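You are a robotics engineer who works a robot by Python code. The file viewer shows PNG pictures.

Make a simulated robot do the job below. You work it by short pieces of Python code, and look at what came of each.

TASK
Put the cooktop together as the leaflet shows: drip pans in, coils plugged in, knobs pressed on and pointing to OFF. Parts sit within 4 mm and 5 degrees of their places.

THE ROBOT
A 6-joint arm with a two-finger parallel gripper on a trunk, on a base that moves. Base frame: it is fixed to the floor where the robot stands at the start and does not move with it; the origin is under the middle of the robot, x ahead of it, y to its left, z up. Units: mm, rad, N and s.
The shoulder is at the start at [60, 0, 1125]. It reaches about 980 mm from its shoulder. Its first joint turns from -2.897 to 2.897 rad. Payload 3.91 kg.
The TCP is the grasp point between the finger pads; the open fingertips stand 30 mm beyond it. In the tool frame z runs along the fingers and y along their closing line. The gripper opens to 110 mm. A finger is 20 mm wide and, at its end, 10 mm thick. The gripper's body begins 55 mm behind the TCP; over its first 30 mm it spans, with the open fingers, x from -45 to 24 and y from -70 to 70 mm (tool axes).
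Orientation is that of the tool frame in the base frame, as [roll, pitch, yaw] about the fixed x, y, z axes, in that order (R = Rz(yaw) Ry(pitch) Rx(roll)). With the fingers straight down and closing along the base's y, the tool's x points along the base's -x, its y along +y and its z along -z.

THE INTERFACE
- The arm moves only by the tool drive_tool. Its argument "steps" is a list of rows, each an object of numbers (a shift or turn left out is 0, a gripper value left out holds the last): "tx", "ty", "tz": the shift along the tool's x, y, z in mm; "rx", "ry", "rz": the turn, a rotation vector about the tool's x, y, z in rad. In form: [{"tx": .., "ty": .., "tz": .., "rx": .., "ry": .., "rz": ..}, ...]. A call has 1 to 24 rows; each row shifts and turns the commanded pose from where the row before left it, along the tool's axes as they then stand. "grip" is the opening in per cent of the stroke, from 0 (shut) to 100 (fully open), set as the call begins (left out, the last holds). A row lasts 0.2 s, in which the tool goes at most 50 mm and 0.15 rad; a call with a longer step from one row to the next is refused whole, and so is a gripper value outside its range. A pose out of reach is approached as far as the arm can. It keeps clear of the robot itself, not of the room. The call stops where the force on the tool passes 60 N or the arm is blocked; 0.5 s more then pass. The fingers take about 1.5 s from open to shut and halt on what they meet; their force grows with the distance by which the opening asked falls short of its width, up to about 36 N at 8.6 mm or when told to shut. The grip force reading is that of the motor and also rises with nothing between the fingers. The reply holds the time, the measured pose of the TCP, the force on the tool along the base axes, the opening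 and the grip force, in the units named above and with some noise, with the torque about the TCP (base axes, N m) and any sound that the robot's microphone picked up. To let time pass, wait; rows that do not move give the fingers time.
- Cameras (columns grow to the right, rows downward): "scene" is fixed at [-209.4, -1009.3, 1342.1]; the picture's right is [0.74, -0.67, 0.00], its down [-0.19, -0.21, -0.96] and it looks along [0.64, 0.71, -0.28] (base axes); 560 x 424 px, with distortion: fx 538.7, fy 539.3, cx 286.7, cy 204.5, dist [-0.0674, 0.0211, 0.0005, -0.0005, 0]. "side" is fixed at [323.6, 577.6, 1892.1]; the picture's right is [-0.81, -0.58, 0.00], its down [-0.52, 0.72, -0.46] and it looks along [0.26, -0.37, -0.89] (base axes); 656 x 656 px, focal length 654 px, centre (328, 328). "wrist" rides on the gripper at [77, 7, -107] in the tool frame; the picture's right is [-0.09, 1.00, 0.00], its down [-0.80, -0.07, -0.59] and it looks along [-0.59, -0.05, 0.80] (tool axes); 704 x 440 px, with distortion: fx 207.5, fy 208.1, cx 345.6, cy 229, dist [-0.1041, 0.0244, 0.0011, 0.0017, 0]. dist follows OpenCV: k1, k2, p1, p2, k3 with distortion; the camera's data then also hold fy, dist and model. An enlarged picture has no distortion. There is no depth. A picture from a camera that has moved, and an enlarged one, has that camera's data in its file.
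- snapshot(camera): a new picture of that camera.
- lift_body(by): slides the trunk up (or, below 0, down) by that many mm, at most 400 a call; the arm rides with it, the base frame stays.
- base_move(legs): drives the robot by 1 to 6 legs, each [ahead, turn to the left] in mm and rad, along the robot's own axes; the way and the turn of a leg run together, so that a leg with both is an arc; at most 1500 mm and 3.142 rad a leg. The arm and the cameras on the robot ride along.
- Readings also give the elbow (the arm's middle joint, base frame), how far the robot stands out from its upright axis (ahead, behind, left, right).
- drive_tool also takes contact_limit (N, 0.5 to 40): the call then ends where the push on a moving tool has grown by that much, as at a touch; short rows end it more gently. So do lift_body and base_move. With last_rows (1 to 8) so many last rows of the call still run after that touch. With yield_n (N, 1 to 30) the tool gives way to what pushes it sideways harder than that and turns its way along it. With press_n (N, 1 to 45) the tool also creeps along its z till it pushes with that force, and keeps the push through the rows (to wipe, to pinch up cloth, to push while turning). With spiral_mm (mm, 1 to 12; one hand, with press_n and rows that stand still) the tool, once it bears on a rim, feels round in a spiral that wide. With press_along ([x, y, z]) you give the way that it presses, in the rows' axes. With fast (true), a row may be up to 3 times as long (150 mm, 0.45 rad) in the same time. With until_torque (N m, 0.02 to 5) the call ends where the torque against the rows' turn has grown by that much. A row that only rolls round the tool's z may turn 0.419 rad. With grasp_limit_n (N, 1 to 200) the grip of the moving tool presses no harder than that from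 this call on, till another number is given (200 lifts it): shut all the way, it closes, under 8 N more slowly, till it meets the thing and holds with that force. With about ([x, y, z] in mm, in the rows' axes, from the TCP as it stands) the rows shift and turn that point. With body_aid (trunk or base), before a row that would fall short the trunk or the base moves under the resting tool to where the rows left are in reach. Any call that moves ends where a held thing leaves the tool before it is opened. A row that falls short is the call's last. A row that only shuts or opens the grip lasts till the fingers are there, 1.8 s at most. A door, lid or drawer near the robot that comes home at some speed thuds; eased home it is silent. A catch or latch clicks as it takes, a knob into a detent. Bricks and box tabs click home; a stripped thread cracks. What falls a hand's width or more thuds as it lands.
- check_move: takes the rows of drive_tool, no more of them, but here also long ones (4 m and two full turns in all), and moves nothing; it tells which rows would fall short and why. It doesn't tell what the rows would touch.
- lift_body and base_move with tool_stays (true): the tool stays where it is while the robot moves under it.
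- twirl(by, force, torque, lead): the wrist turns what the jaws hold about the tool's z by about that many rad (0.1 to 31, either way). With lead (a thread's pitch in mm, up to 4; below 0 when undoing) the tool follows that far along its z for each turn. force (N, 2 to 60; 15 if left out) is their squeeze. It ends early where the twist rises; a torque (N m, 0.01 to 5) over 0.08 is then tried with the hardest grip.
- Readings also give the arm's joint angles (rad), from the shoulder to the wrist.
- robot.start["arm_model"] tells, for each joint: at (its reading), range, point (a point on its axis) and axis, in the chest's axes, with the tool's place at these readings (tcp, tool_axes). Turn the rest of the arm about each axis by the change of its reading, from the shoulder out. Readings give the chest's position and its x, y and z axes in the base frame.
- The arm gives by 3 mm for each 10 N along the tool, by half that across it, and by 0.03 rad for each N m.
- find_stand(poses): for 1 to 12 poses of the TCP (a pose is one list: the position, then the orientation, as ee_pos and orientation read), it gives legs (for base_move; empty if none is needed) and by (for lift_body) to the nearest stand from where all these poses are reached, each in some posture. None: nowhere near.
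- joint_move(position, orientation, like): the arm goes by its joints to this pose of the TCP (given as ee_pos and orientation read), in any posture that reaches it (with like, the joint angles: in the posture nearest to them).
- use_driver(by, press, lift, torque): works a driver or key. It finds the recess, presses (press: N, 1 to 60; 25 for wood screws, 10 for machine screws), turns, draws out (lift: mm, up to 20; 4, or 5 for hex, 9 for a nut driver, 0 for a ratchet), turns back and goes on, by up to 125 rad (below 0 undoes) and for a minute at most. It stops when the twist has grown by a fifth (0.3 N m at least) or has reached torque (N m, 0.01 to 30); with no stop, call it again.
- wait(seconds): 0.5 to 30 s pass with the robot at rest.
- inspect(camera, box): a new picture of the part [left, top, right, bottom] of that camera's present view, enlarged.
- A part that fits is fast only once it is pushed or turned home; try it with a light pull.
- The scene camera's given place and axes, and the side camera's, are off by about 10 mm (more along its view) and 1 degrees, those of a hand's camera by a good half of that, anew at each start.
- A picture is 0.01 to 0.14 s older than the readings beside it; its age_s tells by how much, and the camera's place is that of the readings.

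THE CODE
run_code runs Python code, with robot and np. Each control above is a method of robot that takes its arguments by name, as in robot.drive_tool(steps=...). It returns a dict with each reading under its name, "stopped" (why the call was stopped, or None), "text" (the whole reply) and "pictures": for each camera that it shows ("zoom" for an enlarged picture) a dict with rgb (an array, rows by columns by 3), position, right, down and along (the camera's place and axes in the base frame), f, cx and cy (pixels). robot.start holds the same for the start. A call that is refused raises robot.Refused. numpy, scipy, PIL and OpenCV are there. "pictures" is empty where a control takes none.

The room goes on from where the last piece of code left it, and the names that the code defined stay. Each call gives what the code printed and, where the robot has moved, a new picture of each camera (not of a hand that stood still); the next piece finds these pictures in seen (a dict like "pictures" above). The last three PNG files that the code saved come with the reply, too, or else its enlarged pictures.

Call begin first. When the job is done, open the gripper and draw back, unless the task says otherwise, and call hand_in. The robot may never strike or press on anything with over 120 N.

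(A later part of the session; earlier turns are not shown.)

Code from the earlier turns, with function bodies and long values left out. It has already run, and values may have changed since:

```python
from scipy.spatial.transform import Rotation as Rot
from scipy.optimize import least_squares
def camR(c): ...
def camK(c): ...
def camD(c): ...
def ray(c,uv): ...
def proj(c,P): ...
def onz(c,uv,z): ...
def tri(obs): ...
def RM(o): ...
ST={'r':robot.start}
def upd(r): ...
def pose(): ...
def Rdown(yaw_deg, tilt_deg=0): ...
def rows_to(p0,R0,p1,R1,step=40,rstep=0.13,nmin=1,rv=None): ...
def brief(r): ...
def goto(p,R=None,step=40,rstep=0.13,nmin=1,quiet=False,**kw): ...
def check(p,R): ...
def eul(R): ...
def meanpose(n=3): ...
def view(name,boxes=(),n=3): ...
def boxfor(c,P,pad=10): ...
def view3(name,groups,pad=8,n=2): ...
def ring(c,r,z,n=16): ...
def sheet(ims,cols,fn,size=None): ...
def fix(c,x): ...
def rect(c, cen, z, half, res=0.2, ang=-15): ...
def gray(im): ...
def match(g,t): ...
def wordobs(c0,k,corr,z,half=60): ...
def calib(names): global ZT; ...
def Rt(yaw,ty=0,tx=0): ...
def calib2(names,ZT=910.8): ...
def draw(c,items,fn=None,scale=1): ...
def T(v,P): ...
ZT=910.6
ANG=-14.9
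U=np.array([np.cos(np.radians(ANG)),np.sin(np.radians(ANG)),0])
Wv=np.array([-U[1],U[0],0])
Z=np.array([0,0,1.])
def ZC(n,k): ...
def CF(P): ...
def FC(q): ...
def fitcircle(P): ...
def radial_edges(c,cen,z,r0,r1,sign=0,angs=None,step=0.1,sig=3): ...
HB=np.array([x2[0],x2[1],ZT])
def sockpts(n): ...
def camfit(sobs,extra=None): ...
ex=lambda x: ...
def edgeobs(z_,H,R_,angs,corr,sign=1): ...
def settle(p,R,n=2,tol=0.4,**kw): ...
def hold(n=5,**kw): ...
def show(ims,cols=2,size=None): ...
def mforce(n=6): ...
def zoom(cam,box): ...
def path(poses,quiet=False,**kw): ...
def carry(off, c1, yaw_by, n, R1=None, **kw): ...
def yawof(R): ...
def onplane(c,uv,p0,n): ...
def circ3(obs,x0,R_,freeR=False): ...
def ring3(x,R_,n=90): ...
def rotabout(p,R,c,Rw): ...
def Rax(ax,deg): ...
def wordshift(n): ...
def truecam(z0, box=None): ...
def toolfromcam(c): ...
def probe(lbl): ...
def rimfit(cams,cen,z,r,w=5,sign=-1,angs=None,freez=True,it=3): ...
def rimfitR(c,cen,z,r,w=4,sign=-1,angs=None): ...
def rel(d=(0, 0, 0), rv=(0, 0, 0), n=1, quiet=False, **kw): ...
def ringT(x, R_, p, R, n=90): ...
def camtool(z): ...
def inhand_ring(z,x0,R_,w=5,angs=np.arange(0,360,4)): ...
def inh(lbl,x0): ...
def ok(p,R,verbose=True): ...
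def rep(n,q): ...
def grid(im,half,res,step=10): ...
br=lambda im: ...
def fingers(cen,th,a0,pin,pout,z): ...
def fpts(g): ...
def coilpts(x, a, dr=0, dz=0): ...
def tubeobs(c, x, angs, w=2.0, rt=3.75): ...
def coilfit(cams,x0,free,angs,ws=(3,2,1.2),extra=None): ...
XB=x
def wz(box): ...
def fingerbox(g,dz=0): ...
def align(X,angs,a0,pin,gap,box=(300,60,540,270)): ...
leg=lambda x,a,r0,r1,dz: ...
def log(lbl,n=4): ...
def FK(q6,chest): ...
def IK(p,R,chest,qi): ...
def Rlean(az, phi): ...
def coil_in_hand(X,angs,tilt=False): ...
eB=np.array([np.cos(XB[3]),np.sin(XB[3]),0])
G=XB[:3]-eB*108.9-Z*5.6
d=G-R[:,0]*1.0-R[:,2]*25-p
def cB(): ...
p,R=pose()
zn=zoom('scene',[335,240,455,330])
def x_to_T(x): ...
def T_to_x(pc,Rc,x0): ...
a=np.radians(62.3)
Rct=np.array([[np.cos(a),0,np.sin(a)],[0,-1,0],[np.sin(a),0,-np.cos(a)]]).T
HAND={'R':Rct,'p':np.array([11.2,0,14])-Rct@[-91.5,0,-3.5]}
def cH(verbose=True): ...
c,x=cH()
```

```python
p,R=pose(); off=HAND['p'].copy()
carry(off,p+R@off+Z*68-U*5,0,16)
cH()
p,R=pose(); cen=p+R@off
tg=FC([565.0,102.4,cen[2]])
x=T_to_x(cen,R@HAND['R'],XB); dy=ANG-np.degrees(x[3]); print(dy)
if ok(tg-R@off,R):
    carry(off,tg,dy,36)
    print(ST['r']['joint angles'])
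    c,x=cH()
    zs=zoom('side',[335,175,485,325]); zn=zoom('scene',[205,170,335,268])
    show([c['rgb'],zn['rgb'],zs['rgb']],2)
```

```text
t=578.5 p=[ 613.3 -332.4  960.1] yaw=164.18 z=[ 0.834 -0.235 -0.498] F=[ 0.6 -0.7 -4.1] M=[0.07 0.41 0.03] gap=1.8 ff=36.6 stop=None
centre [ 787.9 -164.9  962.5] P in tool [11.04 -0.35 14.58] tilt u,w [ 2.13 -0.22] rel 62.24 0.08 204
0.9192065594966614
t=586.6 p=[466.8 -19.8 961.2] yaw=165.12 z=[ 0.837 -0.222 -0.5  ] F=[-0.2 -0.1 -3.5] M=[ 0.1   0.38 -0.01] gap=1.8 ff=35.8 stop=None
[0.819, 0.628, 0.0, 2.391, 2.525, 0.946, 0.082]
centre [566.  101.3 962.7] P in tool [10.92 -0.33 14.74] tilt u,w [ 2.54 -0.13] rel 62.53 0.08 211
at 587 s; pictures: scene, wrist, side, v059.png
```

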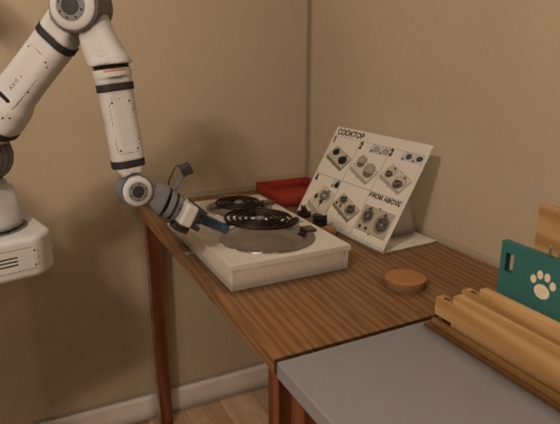

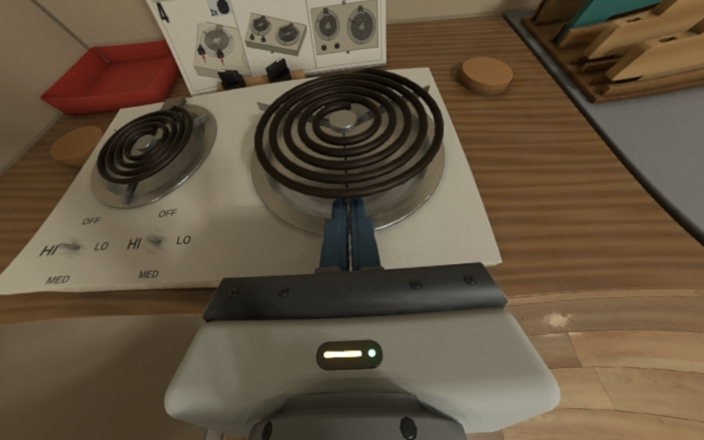

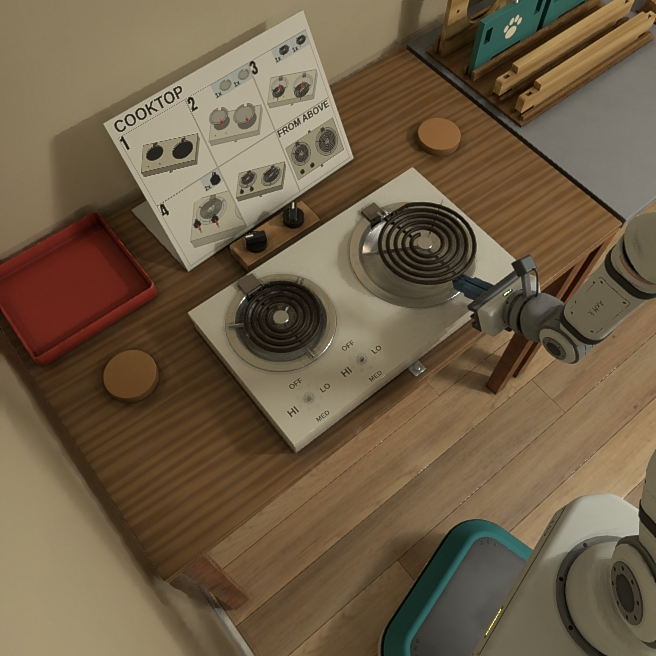

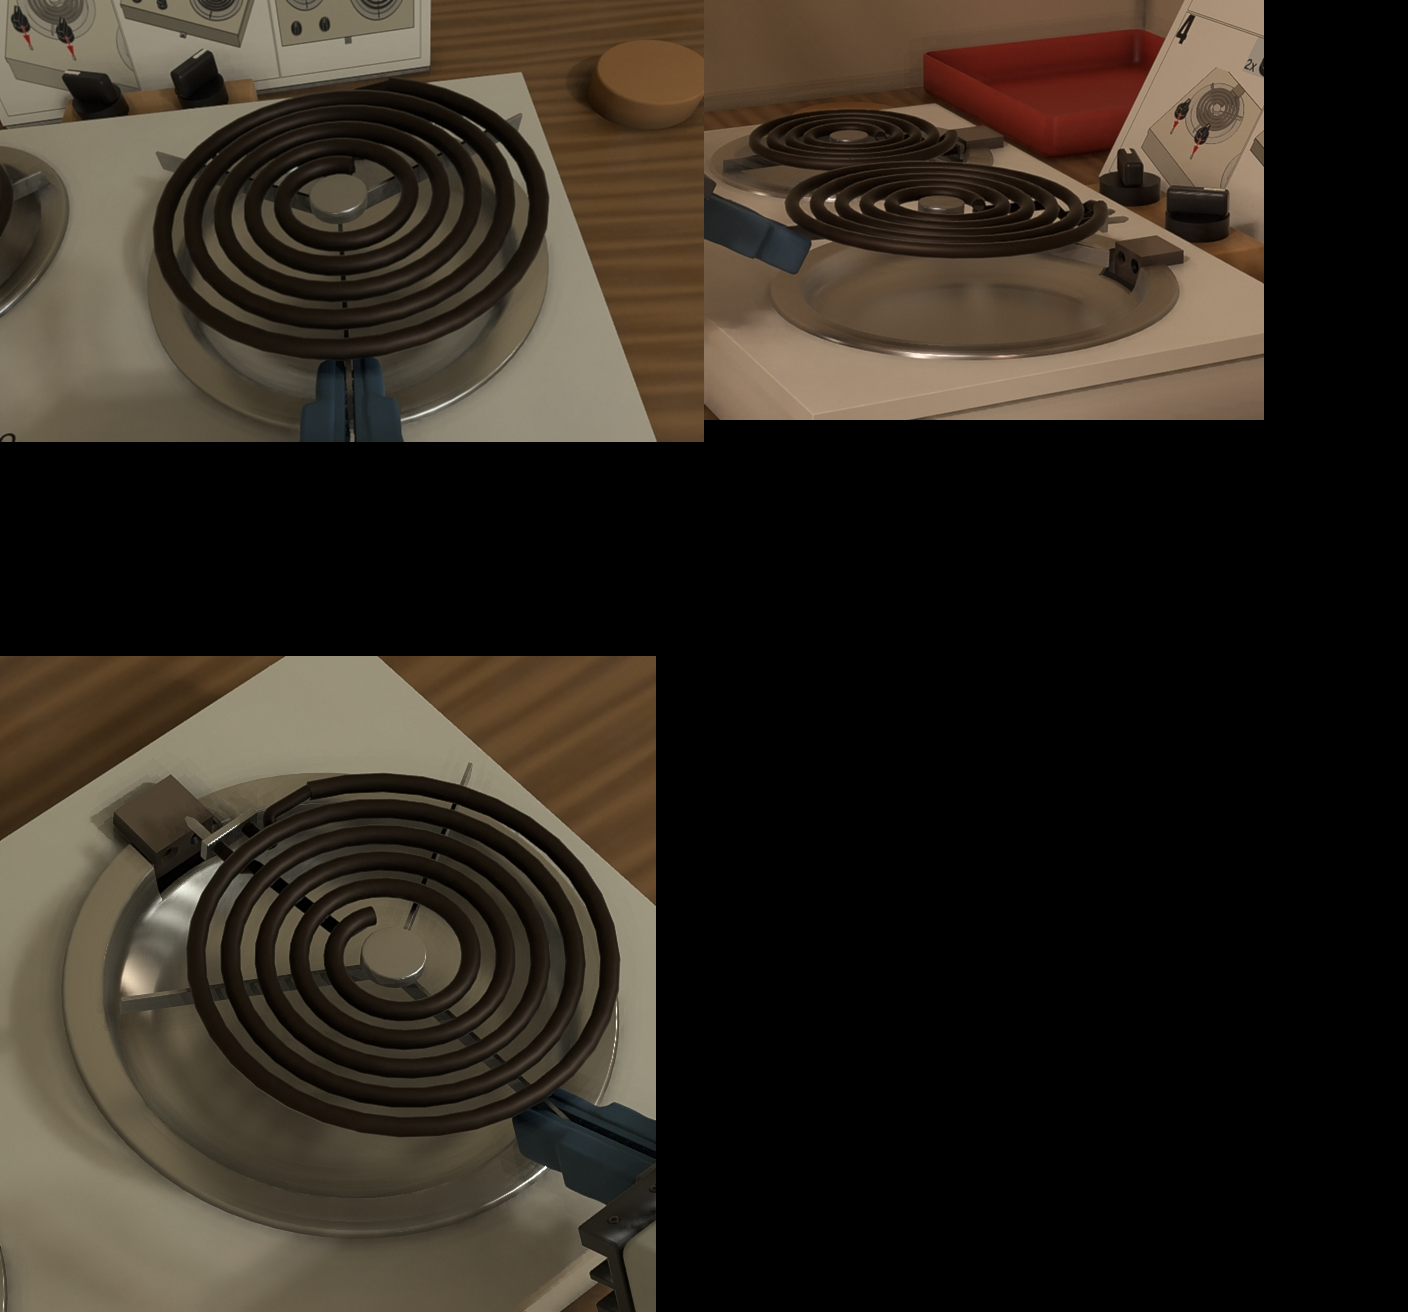

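```python
p,R=pose(); pc=p+R@HAND['p']; Rc=R@HAND['R']
piv=pc+Rc@[54,0,-11.5]; print(CF(piv))
p1,R1=rotabout(p,R,piv,Rax(Wv,5.2))
rel(p1-p-Z*10,Wv*np.radians(5.2),n=8)
c,x=cH(); pc,Rc=x_to_T(x); piv=pc+Rc@[54,0,-11.5]; print(CF(piv))
rel(FC([618.8,102.3,918.6])-piv,n=10,contact_limit=2.5)
c,x=cH(); pc,Rc=x_to_T(x); print('pivot',CF(pc+Rc@[54,0,-11.5]),'pin',CF(pc+Rc@[114,0,-15]))
zs=zoom('side',[335,175,485,325]); zn=zoom('scene',[205,170,335,268])
xs,e_,n=coilfit([zs,zn],x,[0,1,2],np.arange(500,1760,5.),ws=(3,2,1.2));print(CF(xs[:3]),e_,n)
pts=lambda x:np.array([x_to_T(x)[0]+x_to_T(x)[1]@q for q in ([53.5,92.7,-11.5],[53.5,-92.7,-11.5],[114,8,-15],[114,-8,-15])])
show([draw(zs,[(pts(xs),'red','p')]),draw(zn,[(pts(xs),'red','p')]),c['rgb']],2)
```

```text
[619.426 101.301 948.845]
t=588.4 p=[469.5 -20.2 966.2] yaw=165.63 z=[ 0.794 -0.203 -0.573] F=[-0.1  0.1 -3.5] M=[ 0.08  0.35 -0.04] gap=1.8 ff=36.4 stop=None
centre [568.3 102.6 958.2] P in tool [11.14 -0.36 14.45] tilt u,w [ 7.71 -0.01] rel 62.79 0.11 210
[620.224 103.078 939.564]
t=590.9 p=[467.  -21.4 945.5] yaw=165.49 z=[ 0.794 -0.204 -0.573] F=[ 0.1 -0.8 -3. ] M=[0.08 0.39 0.  ] gap=1.8 ff=35.9 stop=None
centre [566.2 100.5 937.3] P in tool [11.03 -0.36 14.58] tilt u,w [ 7.75 -0.12] rel 62.83 0.08 208
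pivot [618.146 100.929 918.592] pin [677.121 101.362 907.014]
[564.749  98.864 936.731] 0.2526981485986604 366
at 591 s; pictures: scene, wrist, side, v060.png
```

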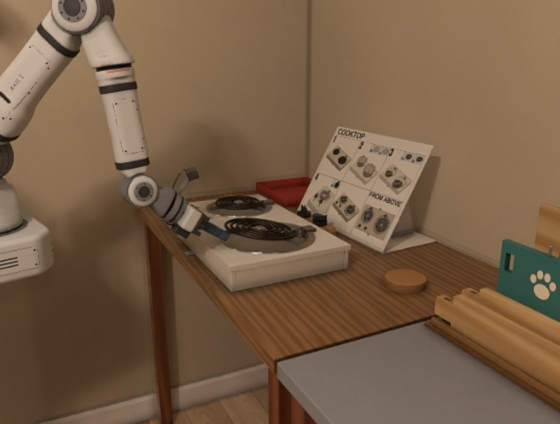

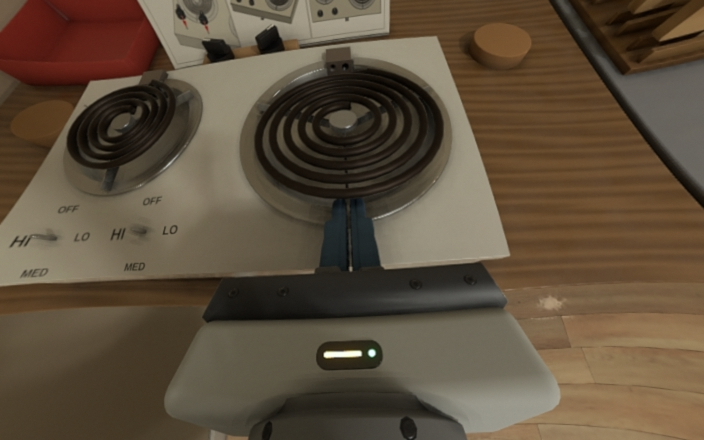

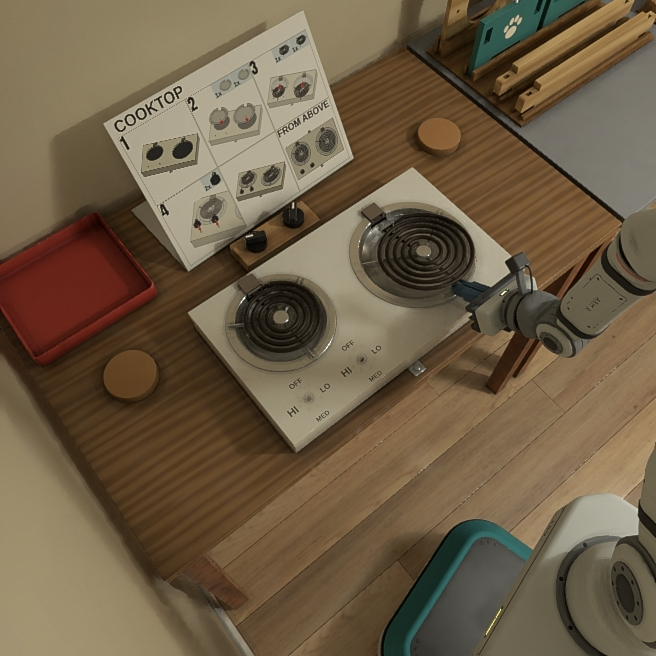

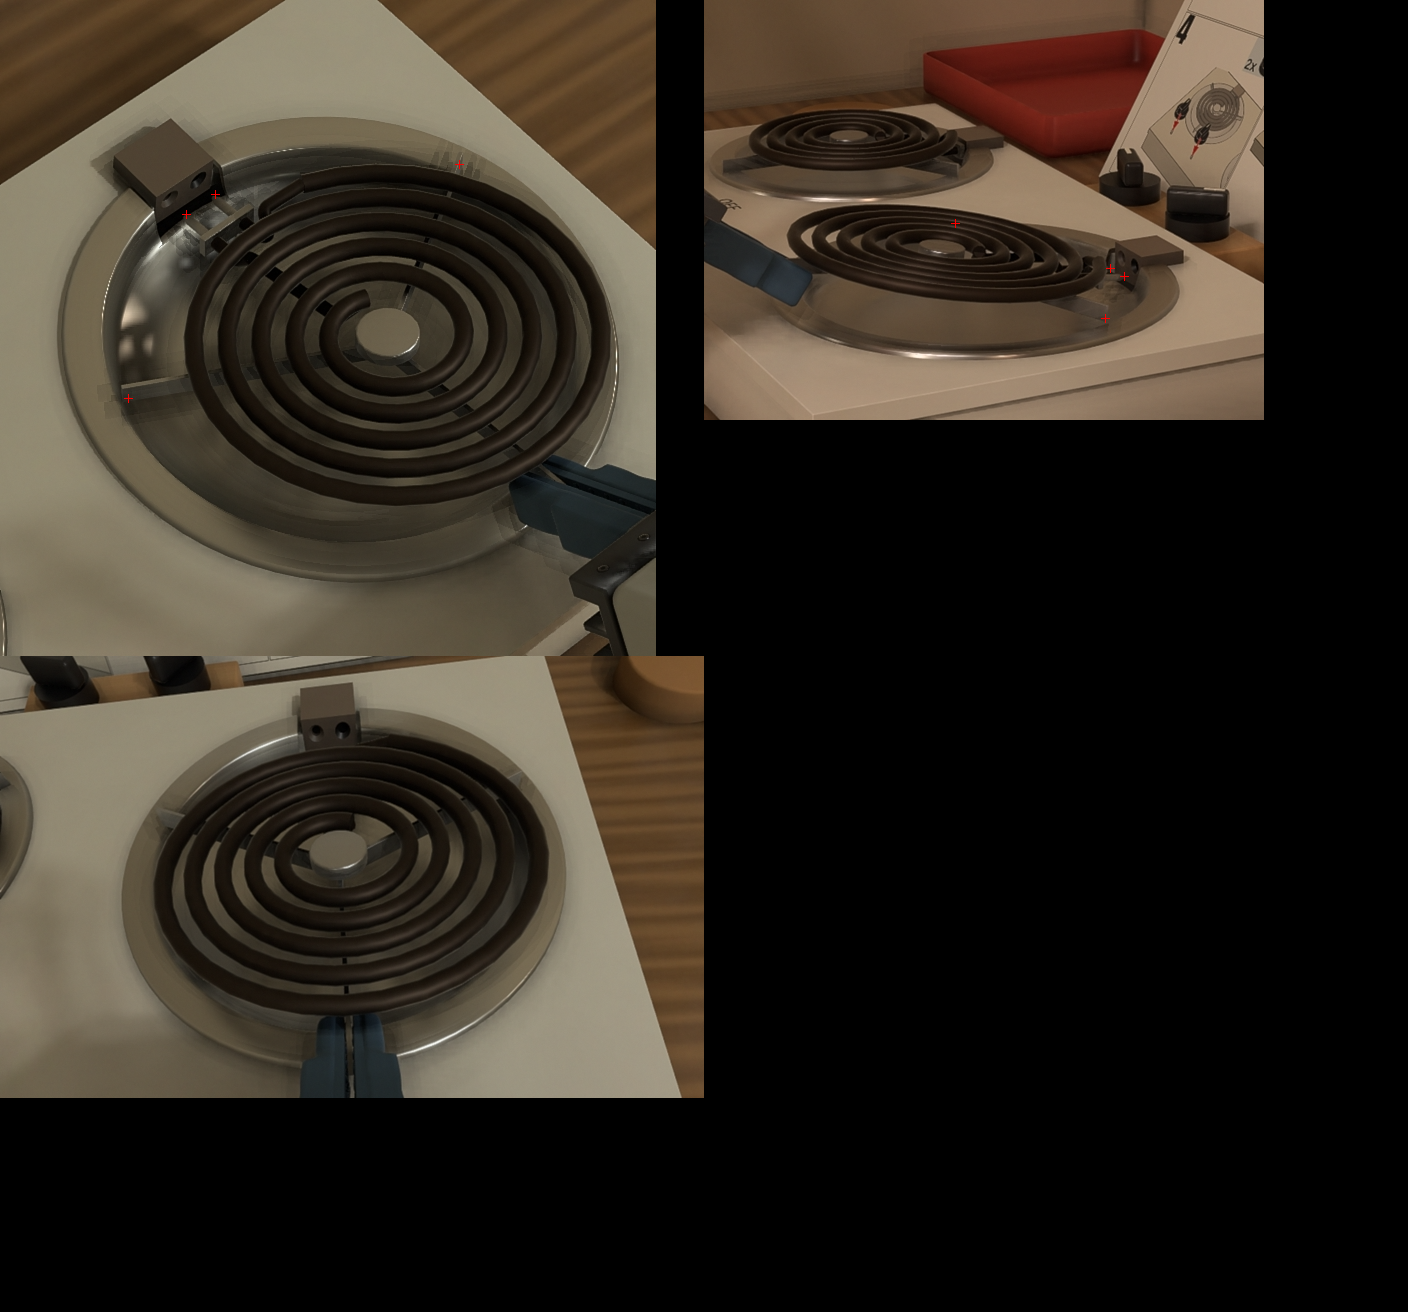

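```python
def panB(c):
    uv=proj(c,radial_edges(c,HB,ZT+1,110,118,1,angs=np.r_[np.arange(60,130,3),np.arange(200,270,3)]))
    s=least_squares(lambda y:np.linalg.norm(onz(c,uv,ZT+1)[:,:2]-y[:2],axis=1)-y[2],np.r_[HB[:2],113.6],loss='cauchy',f_scale=0.3); return s.x,np.median(np.abs(s.fun))
y,e_=panB(c);print(CF(np.r_[y[:2],0]),y[2],e_)
print('holes',CF(onz(c,[(317,730-656),(343,731-656)],ZT)))
print('rim pts',CF(onz(c,[(122,900-656),(566,880-656)],ZT+1)))
```

```text
[588.312 102.902   0.   ] 114.73419869879554 0.13596393285384778
holes [[689.3   110.091 910.6  ]
 [685.931  94.577 910.6  ]]
rim pts [[575.186 216.339 911.6  ]
 [562.502  -8.841 911.6  ]]
at 591 s; pictures: none, as the robot has not moved
```

```python
rel(U*3.3+Wv*2.8-Z*1,n=3)
log('before',2)
rel(-Z*6.5,n=10,contact_limit=2)
log('down',3)
c,x=cH()
zs=zoom('side',[335,175,485,325]); zn=zoom('scene',[205,200,335,298])
y,e_=panB(c);print(CF(np.r_[y[:2],0]),y[2],e_)
show([zs['rgb'],zn['rgb'],c['rgb']],2)
```

```text
t=592.0 p=[470.  -19.5 943.6] yaw=165.58 z=[ 0.794 -0.202 -0.573] F=[-0.3 -0.3 -3.6] M=[ 0.11  0.39 -0.03] gap=1.8 ff=36.1 stop=None
before tcp [459.5 102.1 944.1] F [ 0.14  0.33 -4.11] M [-0.022  0.413  0.005] gap 1.8 36.2
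t=595.1 p=[470.9 -20.4 939.6] yaw=165.55 z=[ 0.799 -0.204 -0.565] F=[-0.2  0.1 -2. ] M=[-0.01  0.1   0.03] gap=1.8 ff=35.8 stop=stopped in row 8: the force on the tool changed by as much as was asked; the commanded pose now lies on the row's line, as far along as the tool got
down tcp [460.3 101.4 939.7] F [-0.4   0.21 -1.87] M [-0.017  0.14  -0.023] gap 1.8 36.1
centre [569.7 102.7 932.4] P in tool [11.16 -0.35 14.38] tilt u,w [7.4  0.07] rel 62.94 0.09 211
[586.61  102.302   0.   ] 113.64922691585836 0.13726064864397358
at 597 s; pictures: scene, wrist, side, v061.png
```

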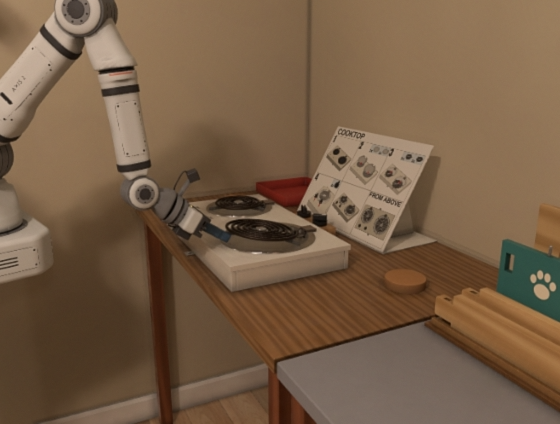

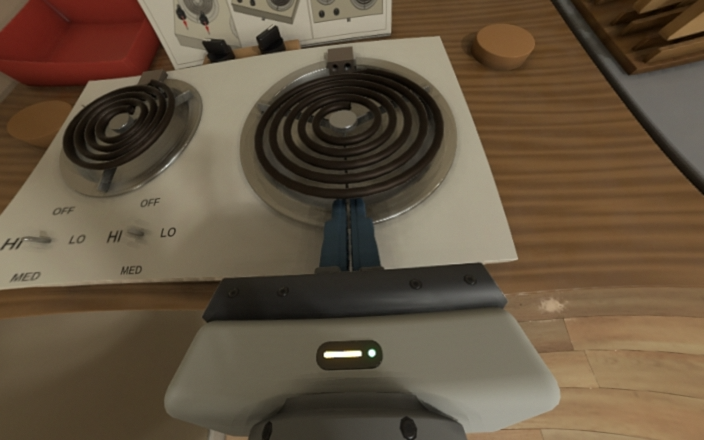

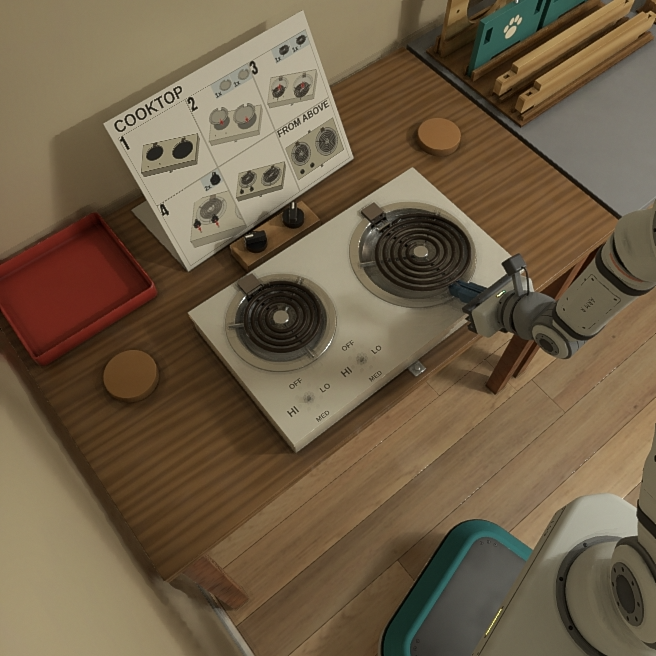

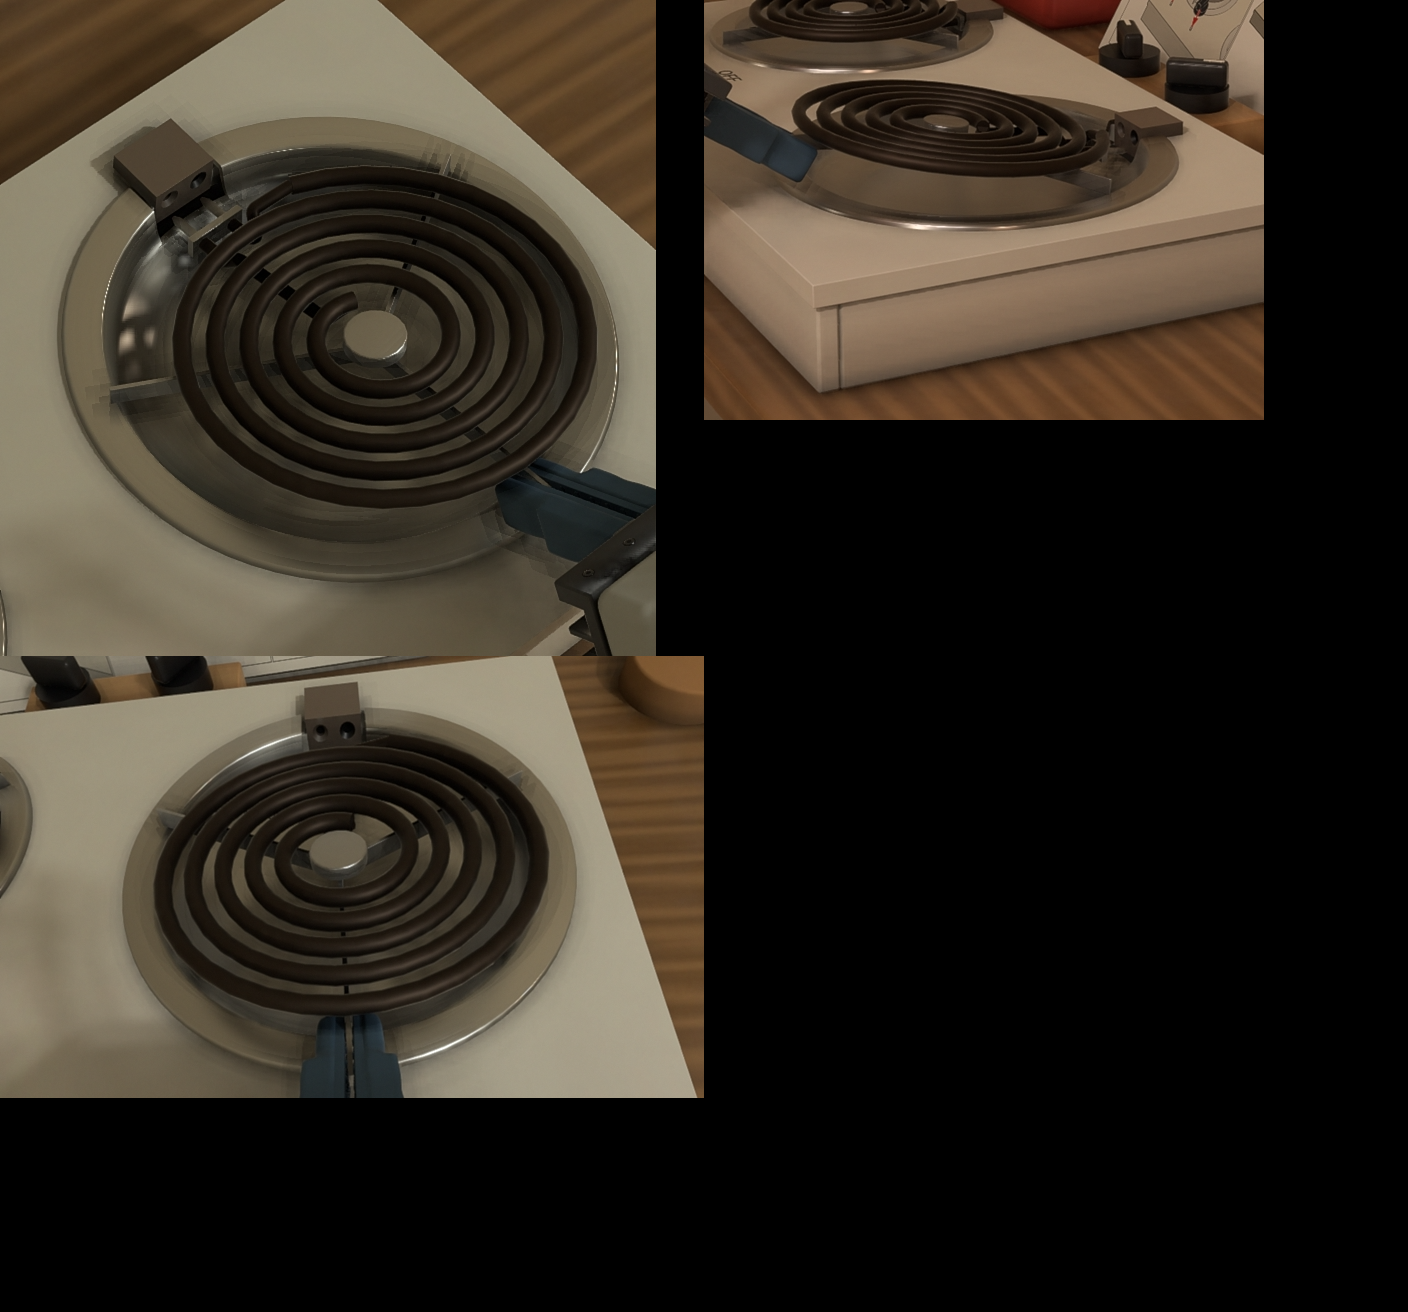

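```python
import inspect as _i
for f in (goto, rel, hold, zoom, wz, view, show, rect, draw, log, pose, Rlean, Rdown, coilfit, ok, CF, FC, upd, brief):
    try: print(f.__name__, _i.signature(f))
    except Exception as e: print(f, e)
p,R=pose(); print(p, CF(p)); print(R)
a=zoom('side',[335,175,485,325]); b=zoom('scene',[205,200,335,298])
print(type(a), a.keys() if isinstance(a,dict) else None)
```

```text
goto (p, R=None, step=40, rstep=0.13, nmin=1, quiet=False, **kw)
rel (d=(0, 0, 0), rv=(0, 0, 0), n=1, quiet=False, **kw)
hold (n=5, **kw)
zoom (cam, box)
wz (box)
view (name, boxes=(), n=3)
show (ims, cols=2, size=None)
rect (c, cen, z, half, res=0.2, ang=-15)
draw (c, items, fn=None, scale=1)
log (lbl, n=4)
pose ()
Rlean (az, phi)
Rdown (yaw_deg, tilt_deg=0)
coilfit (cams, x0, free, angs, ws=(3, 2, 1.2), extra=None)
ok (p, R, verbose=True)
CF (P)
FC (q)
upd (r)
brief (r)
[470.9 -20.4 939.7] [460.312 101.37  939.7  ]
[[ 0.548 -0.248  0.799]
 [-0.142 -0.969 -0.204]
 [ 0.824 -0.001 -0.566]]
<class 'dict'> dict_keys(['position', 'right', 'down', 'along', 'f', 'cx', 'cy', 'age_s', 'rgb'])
at 597 s; pictures: 1023_zoom.png, 1024_zoom.png
```

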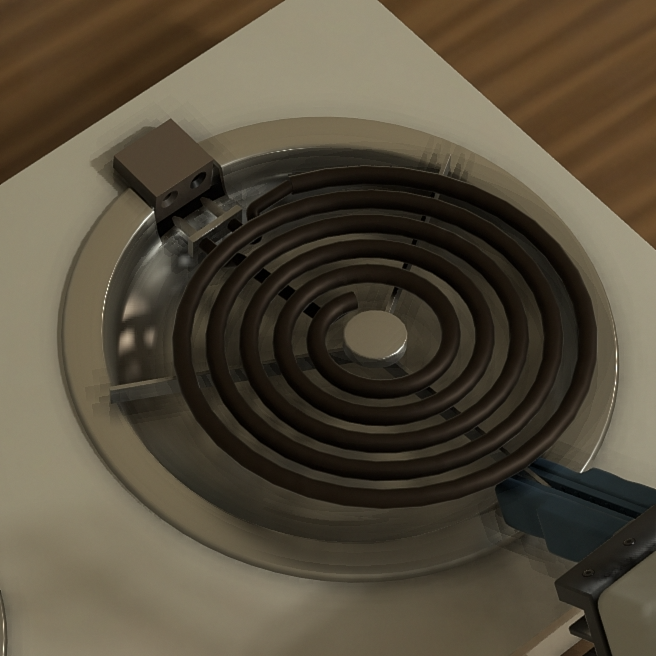

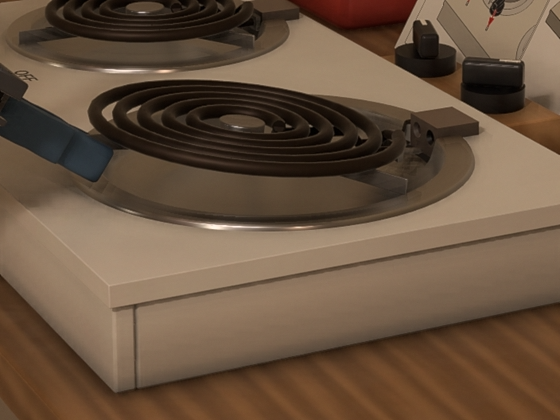

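```python
log('before')
r=hold(6,grip=7)
log('after')
a=zoom('side',[335,175,485,325]); b=zoom('scene',[205,200,335,298])
```

```text
before tcp [460.4 101.4 939.7] F [-0.24 -0.14 -1.79] M [-0.037  0.13  -0.015] gap 1.8 35.8
t=600.3 p=[471.  -20.5 939.5] yaw=165.40 z=[ 0.794 -0.204 -0.573] F=[-0.4 -0.1 -0.5] M=[-0.02  0.06  0.  ] gap=7.7 ff=0.1 stop=None
after tcp [460.5 101.3 939.4] F [-0.8   0.08 -1.27] M [ 0.001  0.055 -0.01 ] gap 7.7 0.1
at 602 s; pictures: scene, wrist, side, 1034_zoom.png, 1035_zoom.png
```

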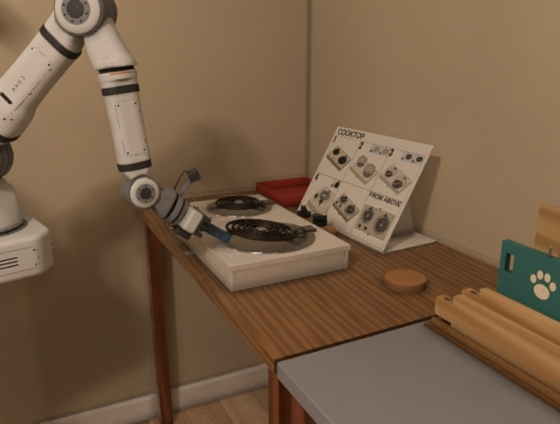

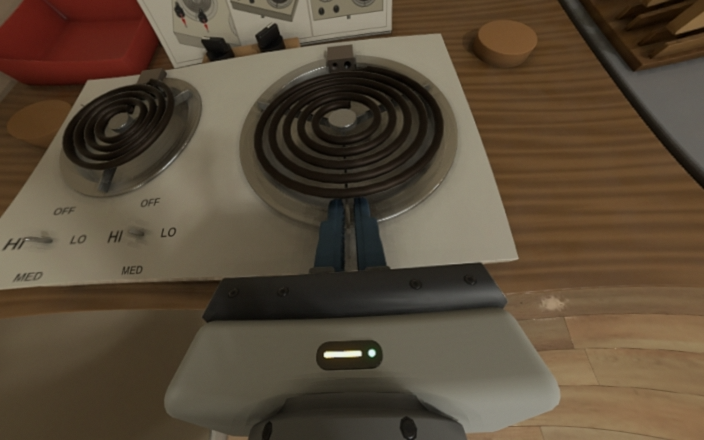

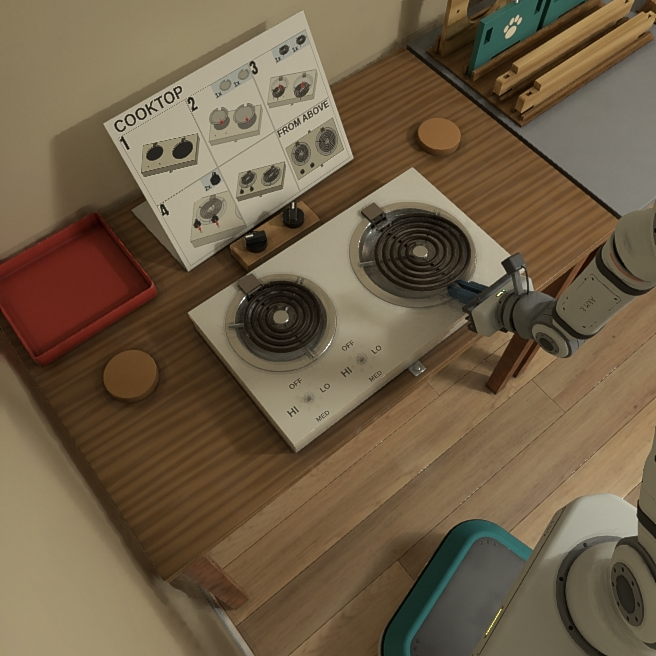

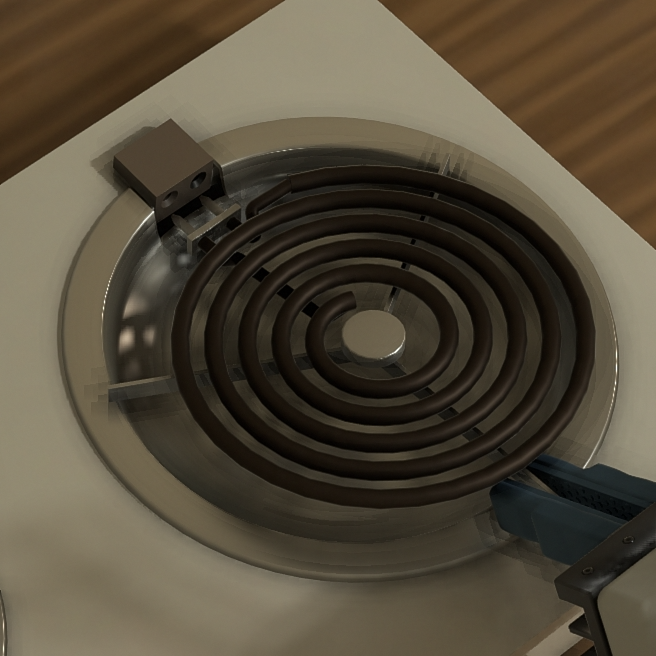

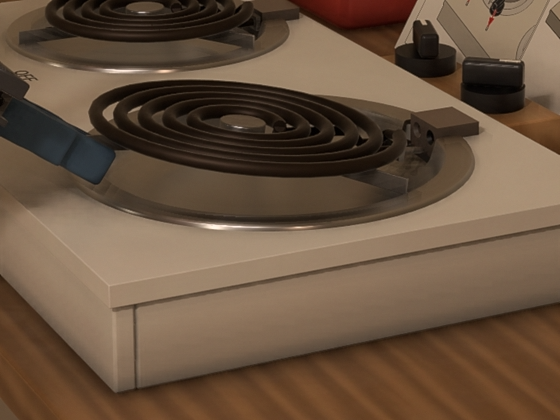

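```python
r=rel(-8*U,n=8)
log('after')
a=zoom('side',[335,175,485,325]); b=zoom('scene',[205,200,335,298])
```

```text
t=604.2 p=[463.4 -17.7 940.2] yaw=165.60 z=[ 0.794 -0.2   -0.573] F=[-0.8 -0.5 -1.9] M=[-0.01 -0.01  0.01] gap=7.7 ff=0.1 stop=None
after tcp [452.3 102.1 940.2] F [-0.7   0.08 -1.17] M [0.005 0.038 0.008] gap 7.7 0.0
at 606 s; pictures: scene, wrist, side, 1042_zoom.png, 1043_zoom.png
```

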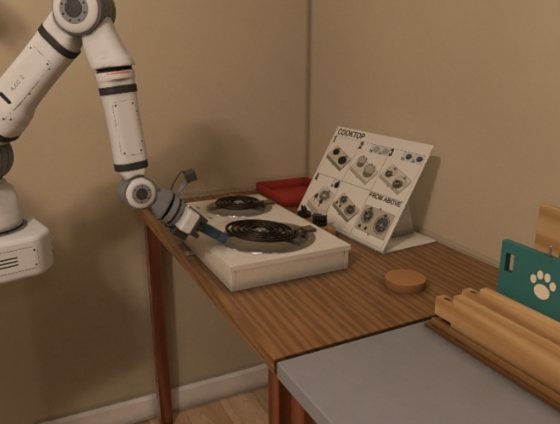

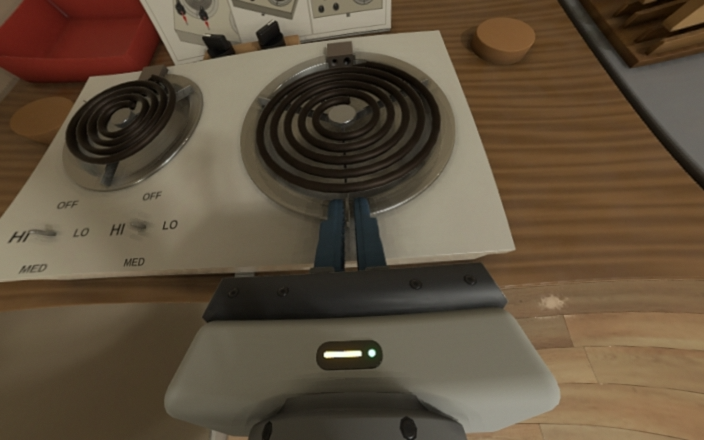

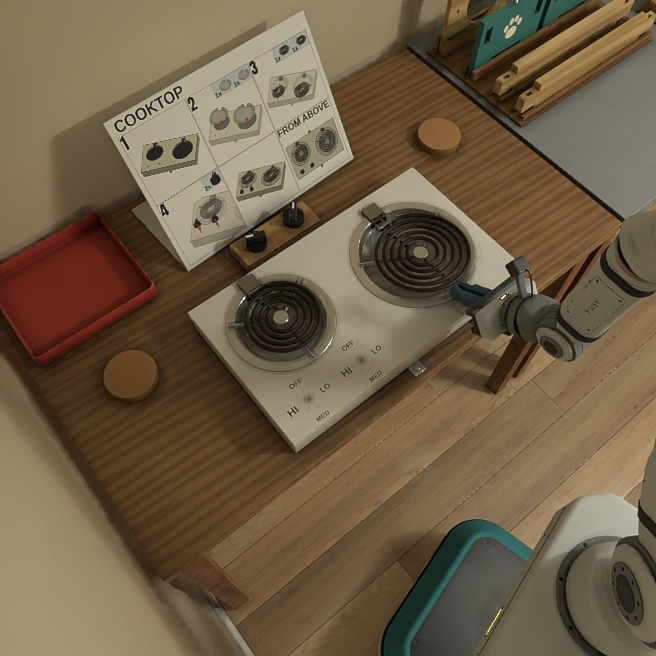

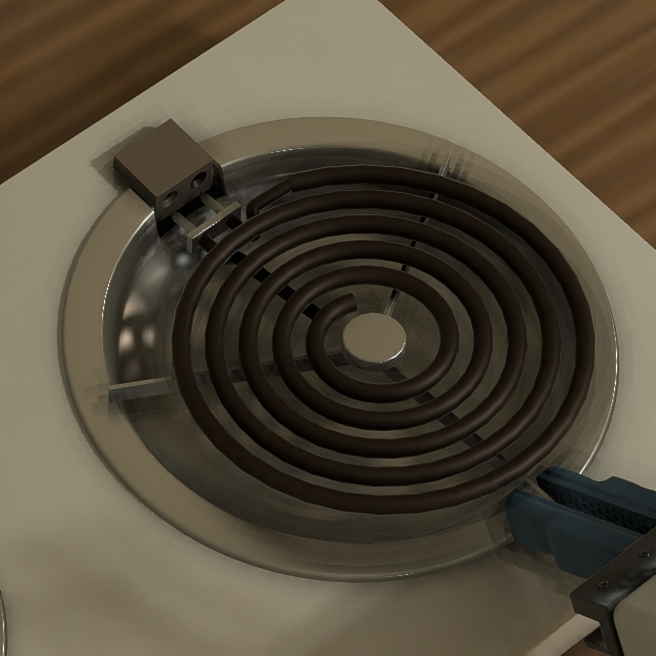

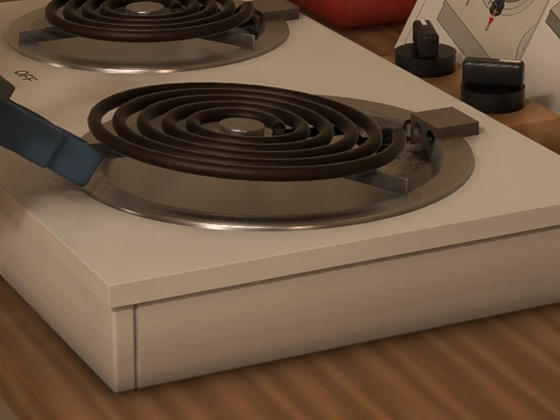

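```python
r=rel(-12*U,n=12)
log('after')
a=zoom('side',[335,175,485,325]); b=zoom('scene',[205,200,335,298])
```

```text
t=608.9 p=[451.5 -13.9 940.7] yaw=165.54 z=[ 0.794 -0.201 -0.573] F=[-0.2 -0.3  0.4] M=[0.01 0.04 0.  ] gap=7.7 ff=0.0 stop=None
after tcp [440.1 102.5 940.7] F [ 0.02  0.02 -0.16] M [-0.014  0.014  0.005] gap 7.7 0.0
at 611 s; pictures: scene, wrist, side, 1050_zoom.png, 1051_zoom.png
```

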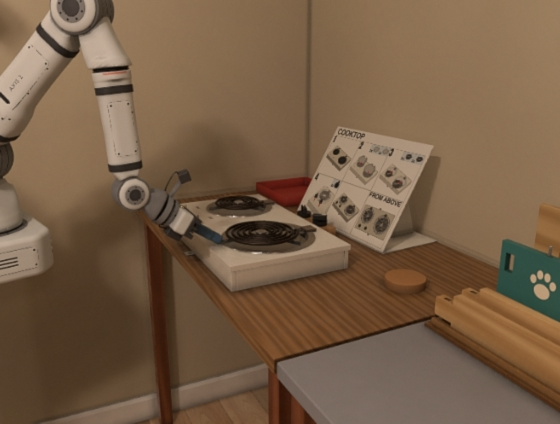

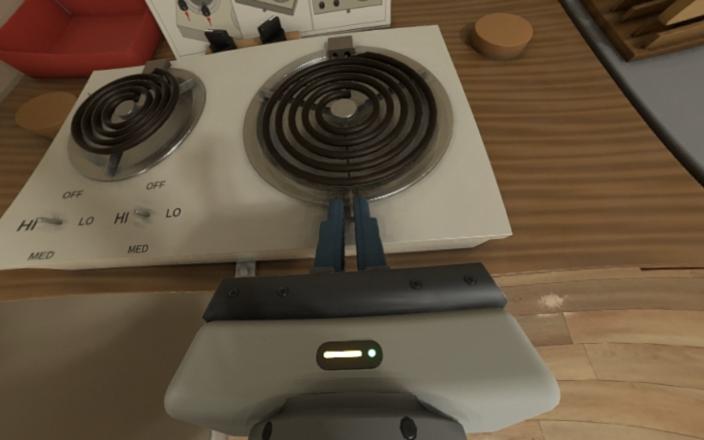

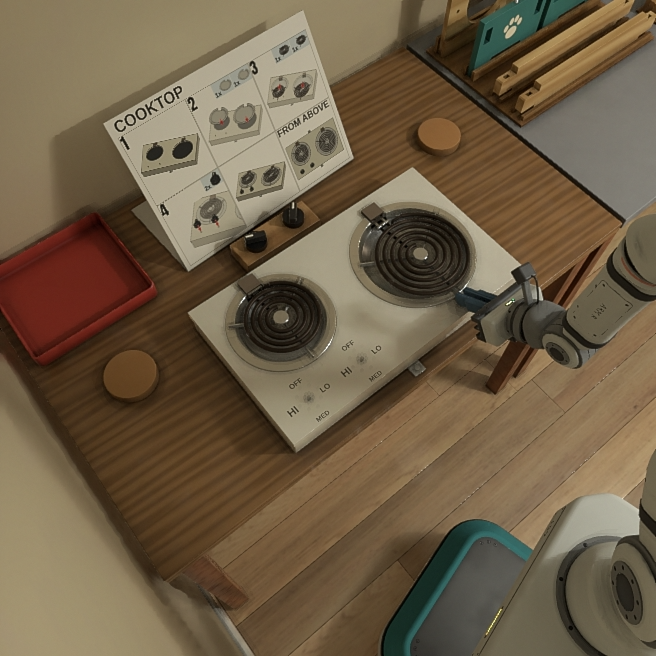

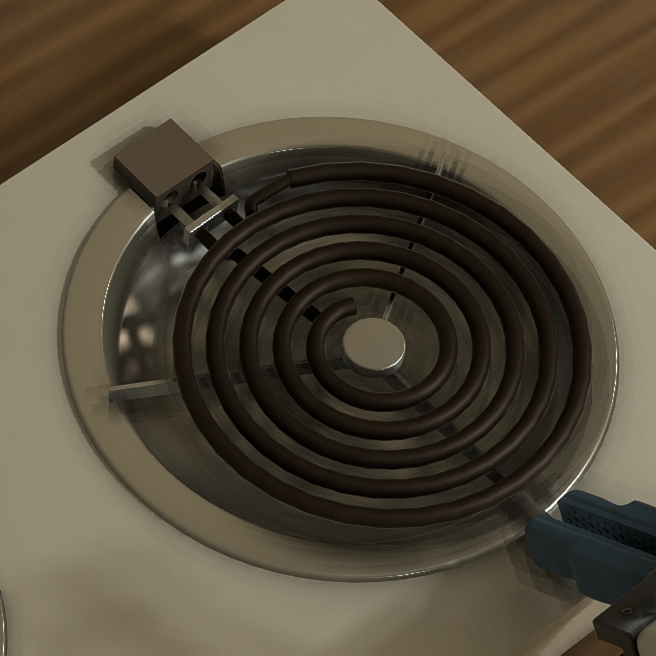

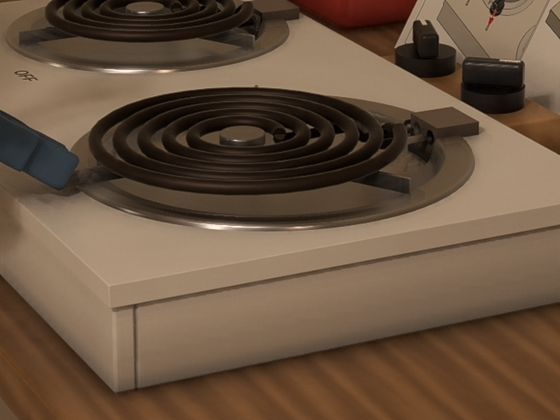

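```python
r=rel(-8*U+6*Z,n=3)
r=rel(90*Z,n=4)
p,R=pose()
print(r.keys())
print(r['joints'] if 'joints' in r else None)
p1=np.array(FC(np.array([470,102.4,1060.])))
print(p1, ok(p1,Rdown(165)), ok(p1,Rdown(-170)), ok(p1,Rdown(-100)), ok(p1,Rdown(-15)))
```

```text
t=612.3 p=[444.1 -11.5 945.4] yaw=165.54 z=[ 0.794 -0.201 -0.573] F=[ 0.6 -0.1 -0.5] M=[-0.03 -0.02  0.03] gap=7.7 ff=0.0 stop=None
t=613.6 p=[ 443.   -14.1 1034.1] yaw=165.66 z=[ 0.795 -0.2   -0.573] F=[-0.1  0.1 -0.3] M=[-0.01  0.01 -0.04] gap=7.7 ff=0.0 stop=None
dict_keys(['stopped', 'text', 'time_s', 'ee_pos', 'orientation', 'force', 'moment', 'finger_gap', 'finger_force', 'joint angles', 'elbow', "joints allow a turn about the tool's z of", 'trunk travel left (down, up)', 'robot x, y, heading', 'stands out', 'chest position', 'chest axes', 'pictures'])
None
[ 480.527  -21.896 1060.   ] True True True True
at 614 s; pictures: scene, wrist, side
```

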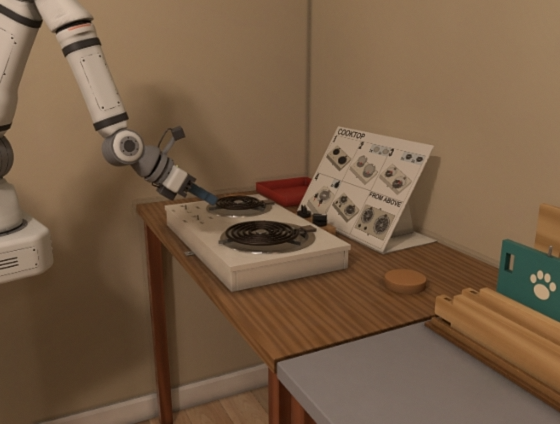

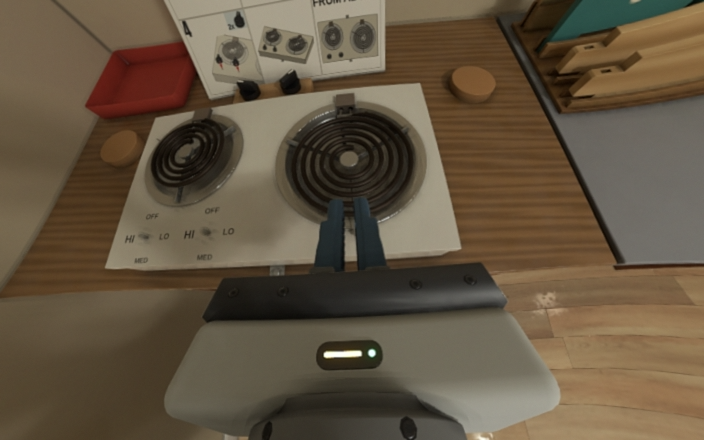

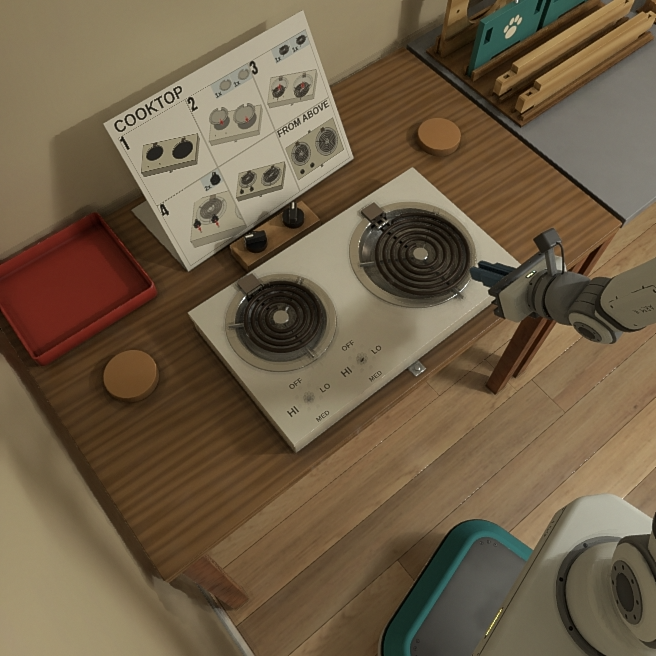

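```python
print(r['joint angles'])
r=goto(p1,Rdown(165)); print(r['joint angles'], r["joints allow a turn about the tool's z of"])
for y in (-170,-100,-15):
    r=goto(p1,Rdown(y)); print(r['joint angles'])
    if r['stopped']: break
```

```text
[0.843, 0.356, 0.0, 2.442, 2.325, 0.698, 0.311]
t=615.8 p=[ 481.6  -19.  1061. ] yaw=164.76 z=[-0.005 -0.004 -1.   ] F=[0.4 0.6 0.3] M=[ 0.02 -0.02  0.  ] gap=7.7 ff=0.1 stop=None
[0.607, 0.45, 0.0, 1.801, -0.007, 0.892, 2.794] [0.175, -5.76]
t=617.0 p=[ 479.7  -21.9 1058.3] yaw=-170.09 z=[ 0.    -0.001 -1.   ] F=[0.8 0.6 0.6] M=[ 0.02 -0.02  0.  ] gap=7.7 ff=0.1 stop=None
[0.614, 0.45, 0.0, 1.803, 0.0, 0.888, 2.34]
t=619.3 p=[ 481.9  -22.6 1060.6] yaw=-100.02 z=[ 0.001  0.001 -1.   ] F=[-0.2 -0.3  0.4] M=[-0.04  0.    0.  ] gap=7.7 ff=0.0 stop=None
[0.614, 0.45, 0.0, 1.798, 0.002, 0.895, 1.115]
t=622.1 p=[ 480.1  -21.9 1060.5] yaw=-15.10 z=[-0.002  0.002 -1.   ] F=[ 0.4 -0.2 -0.1] M=[-0.01  0.01 -0.03] gap=7.7 ff=0.0 stop=None
[0.614, 0.449, 0.0, 1.801, 0.002, 0.894, -0.367]
at 622 s; pictures: scene, wrist, side
```

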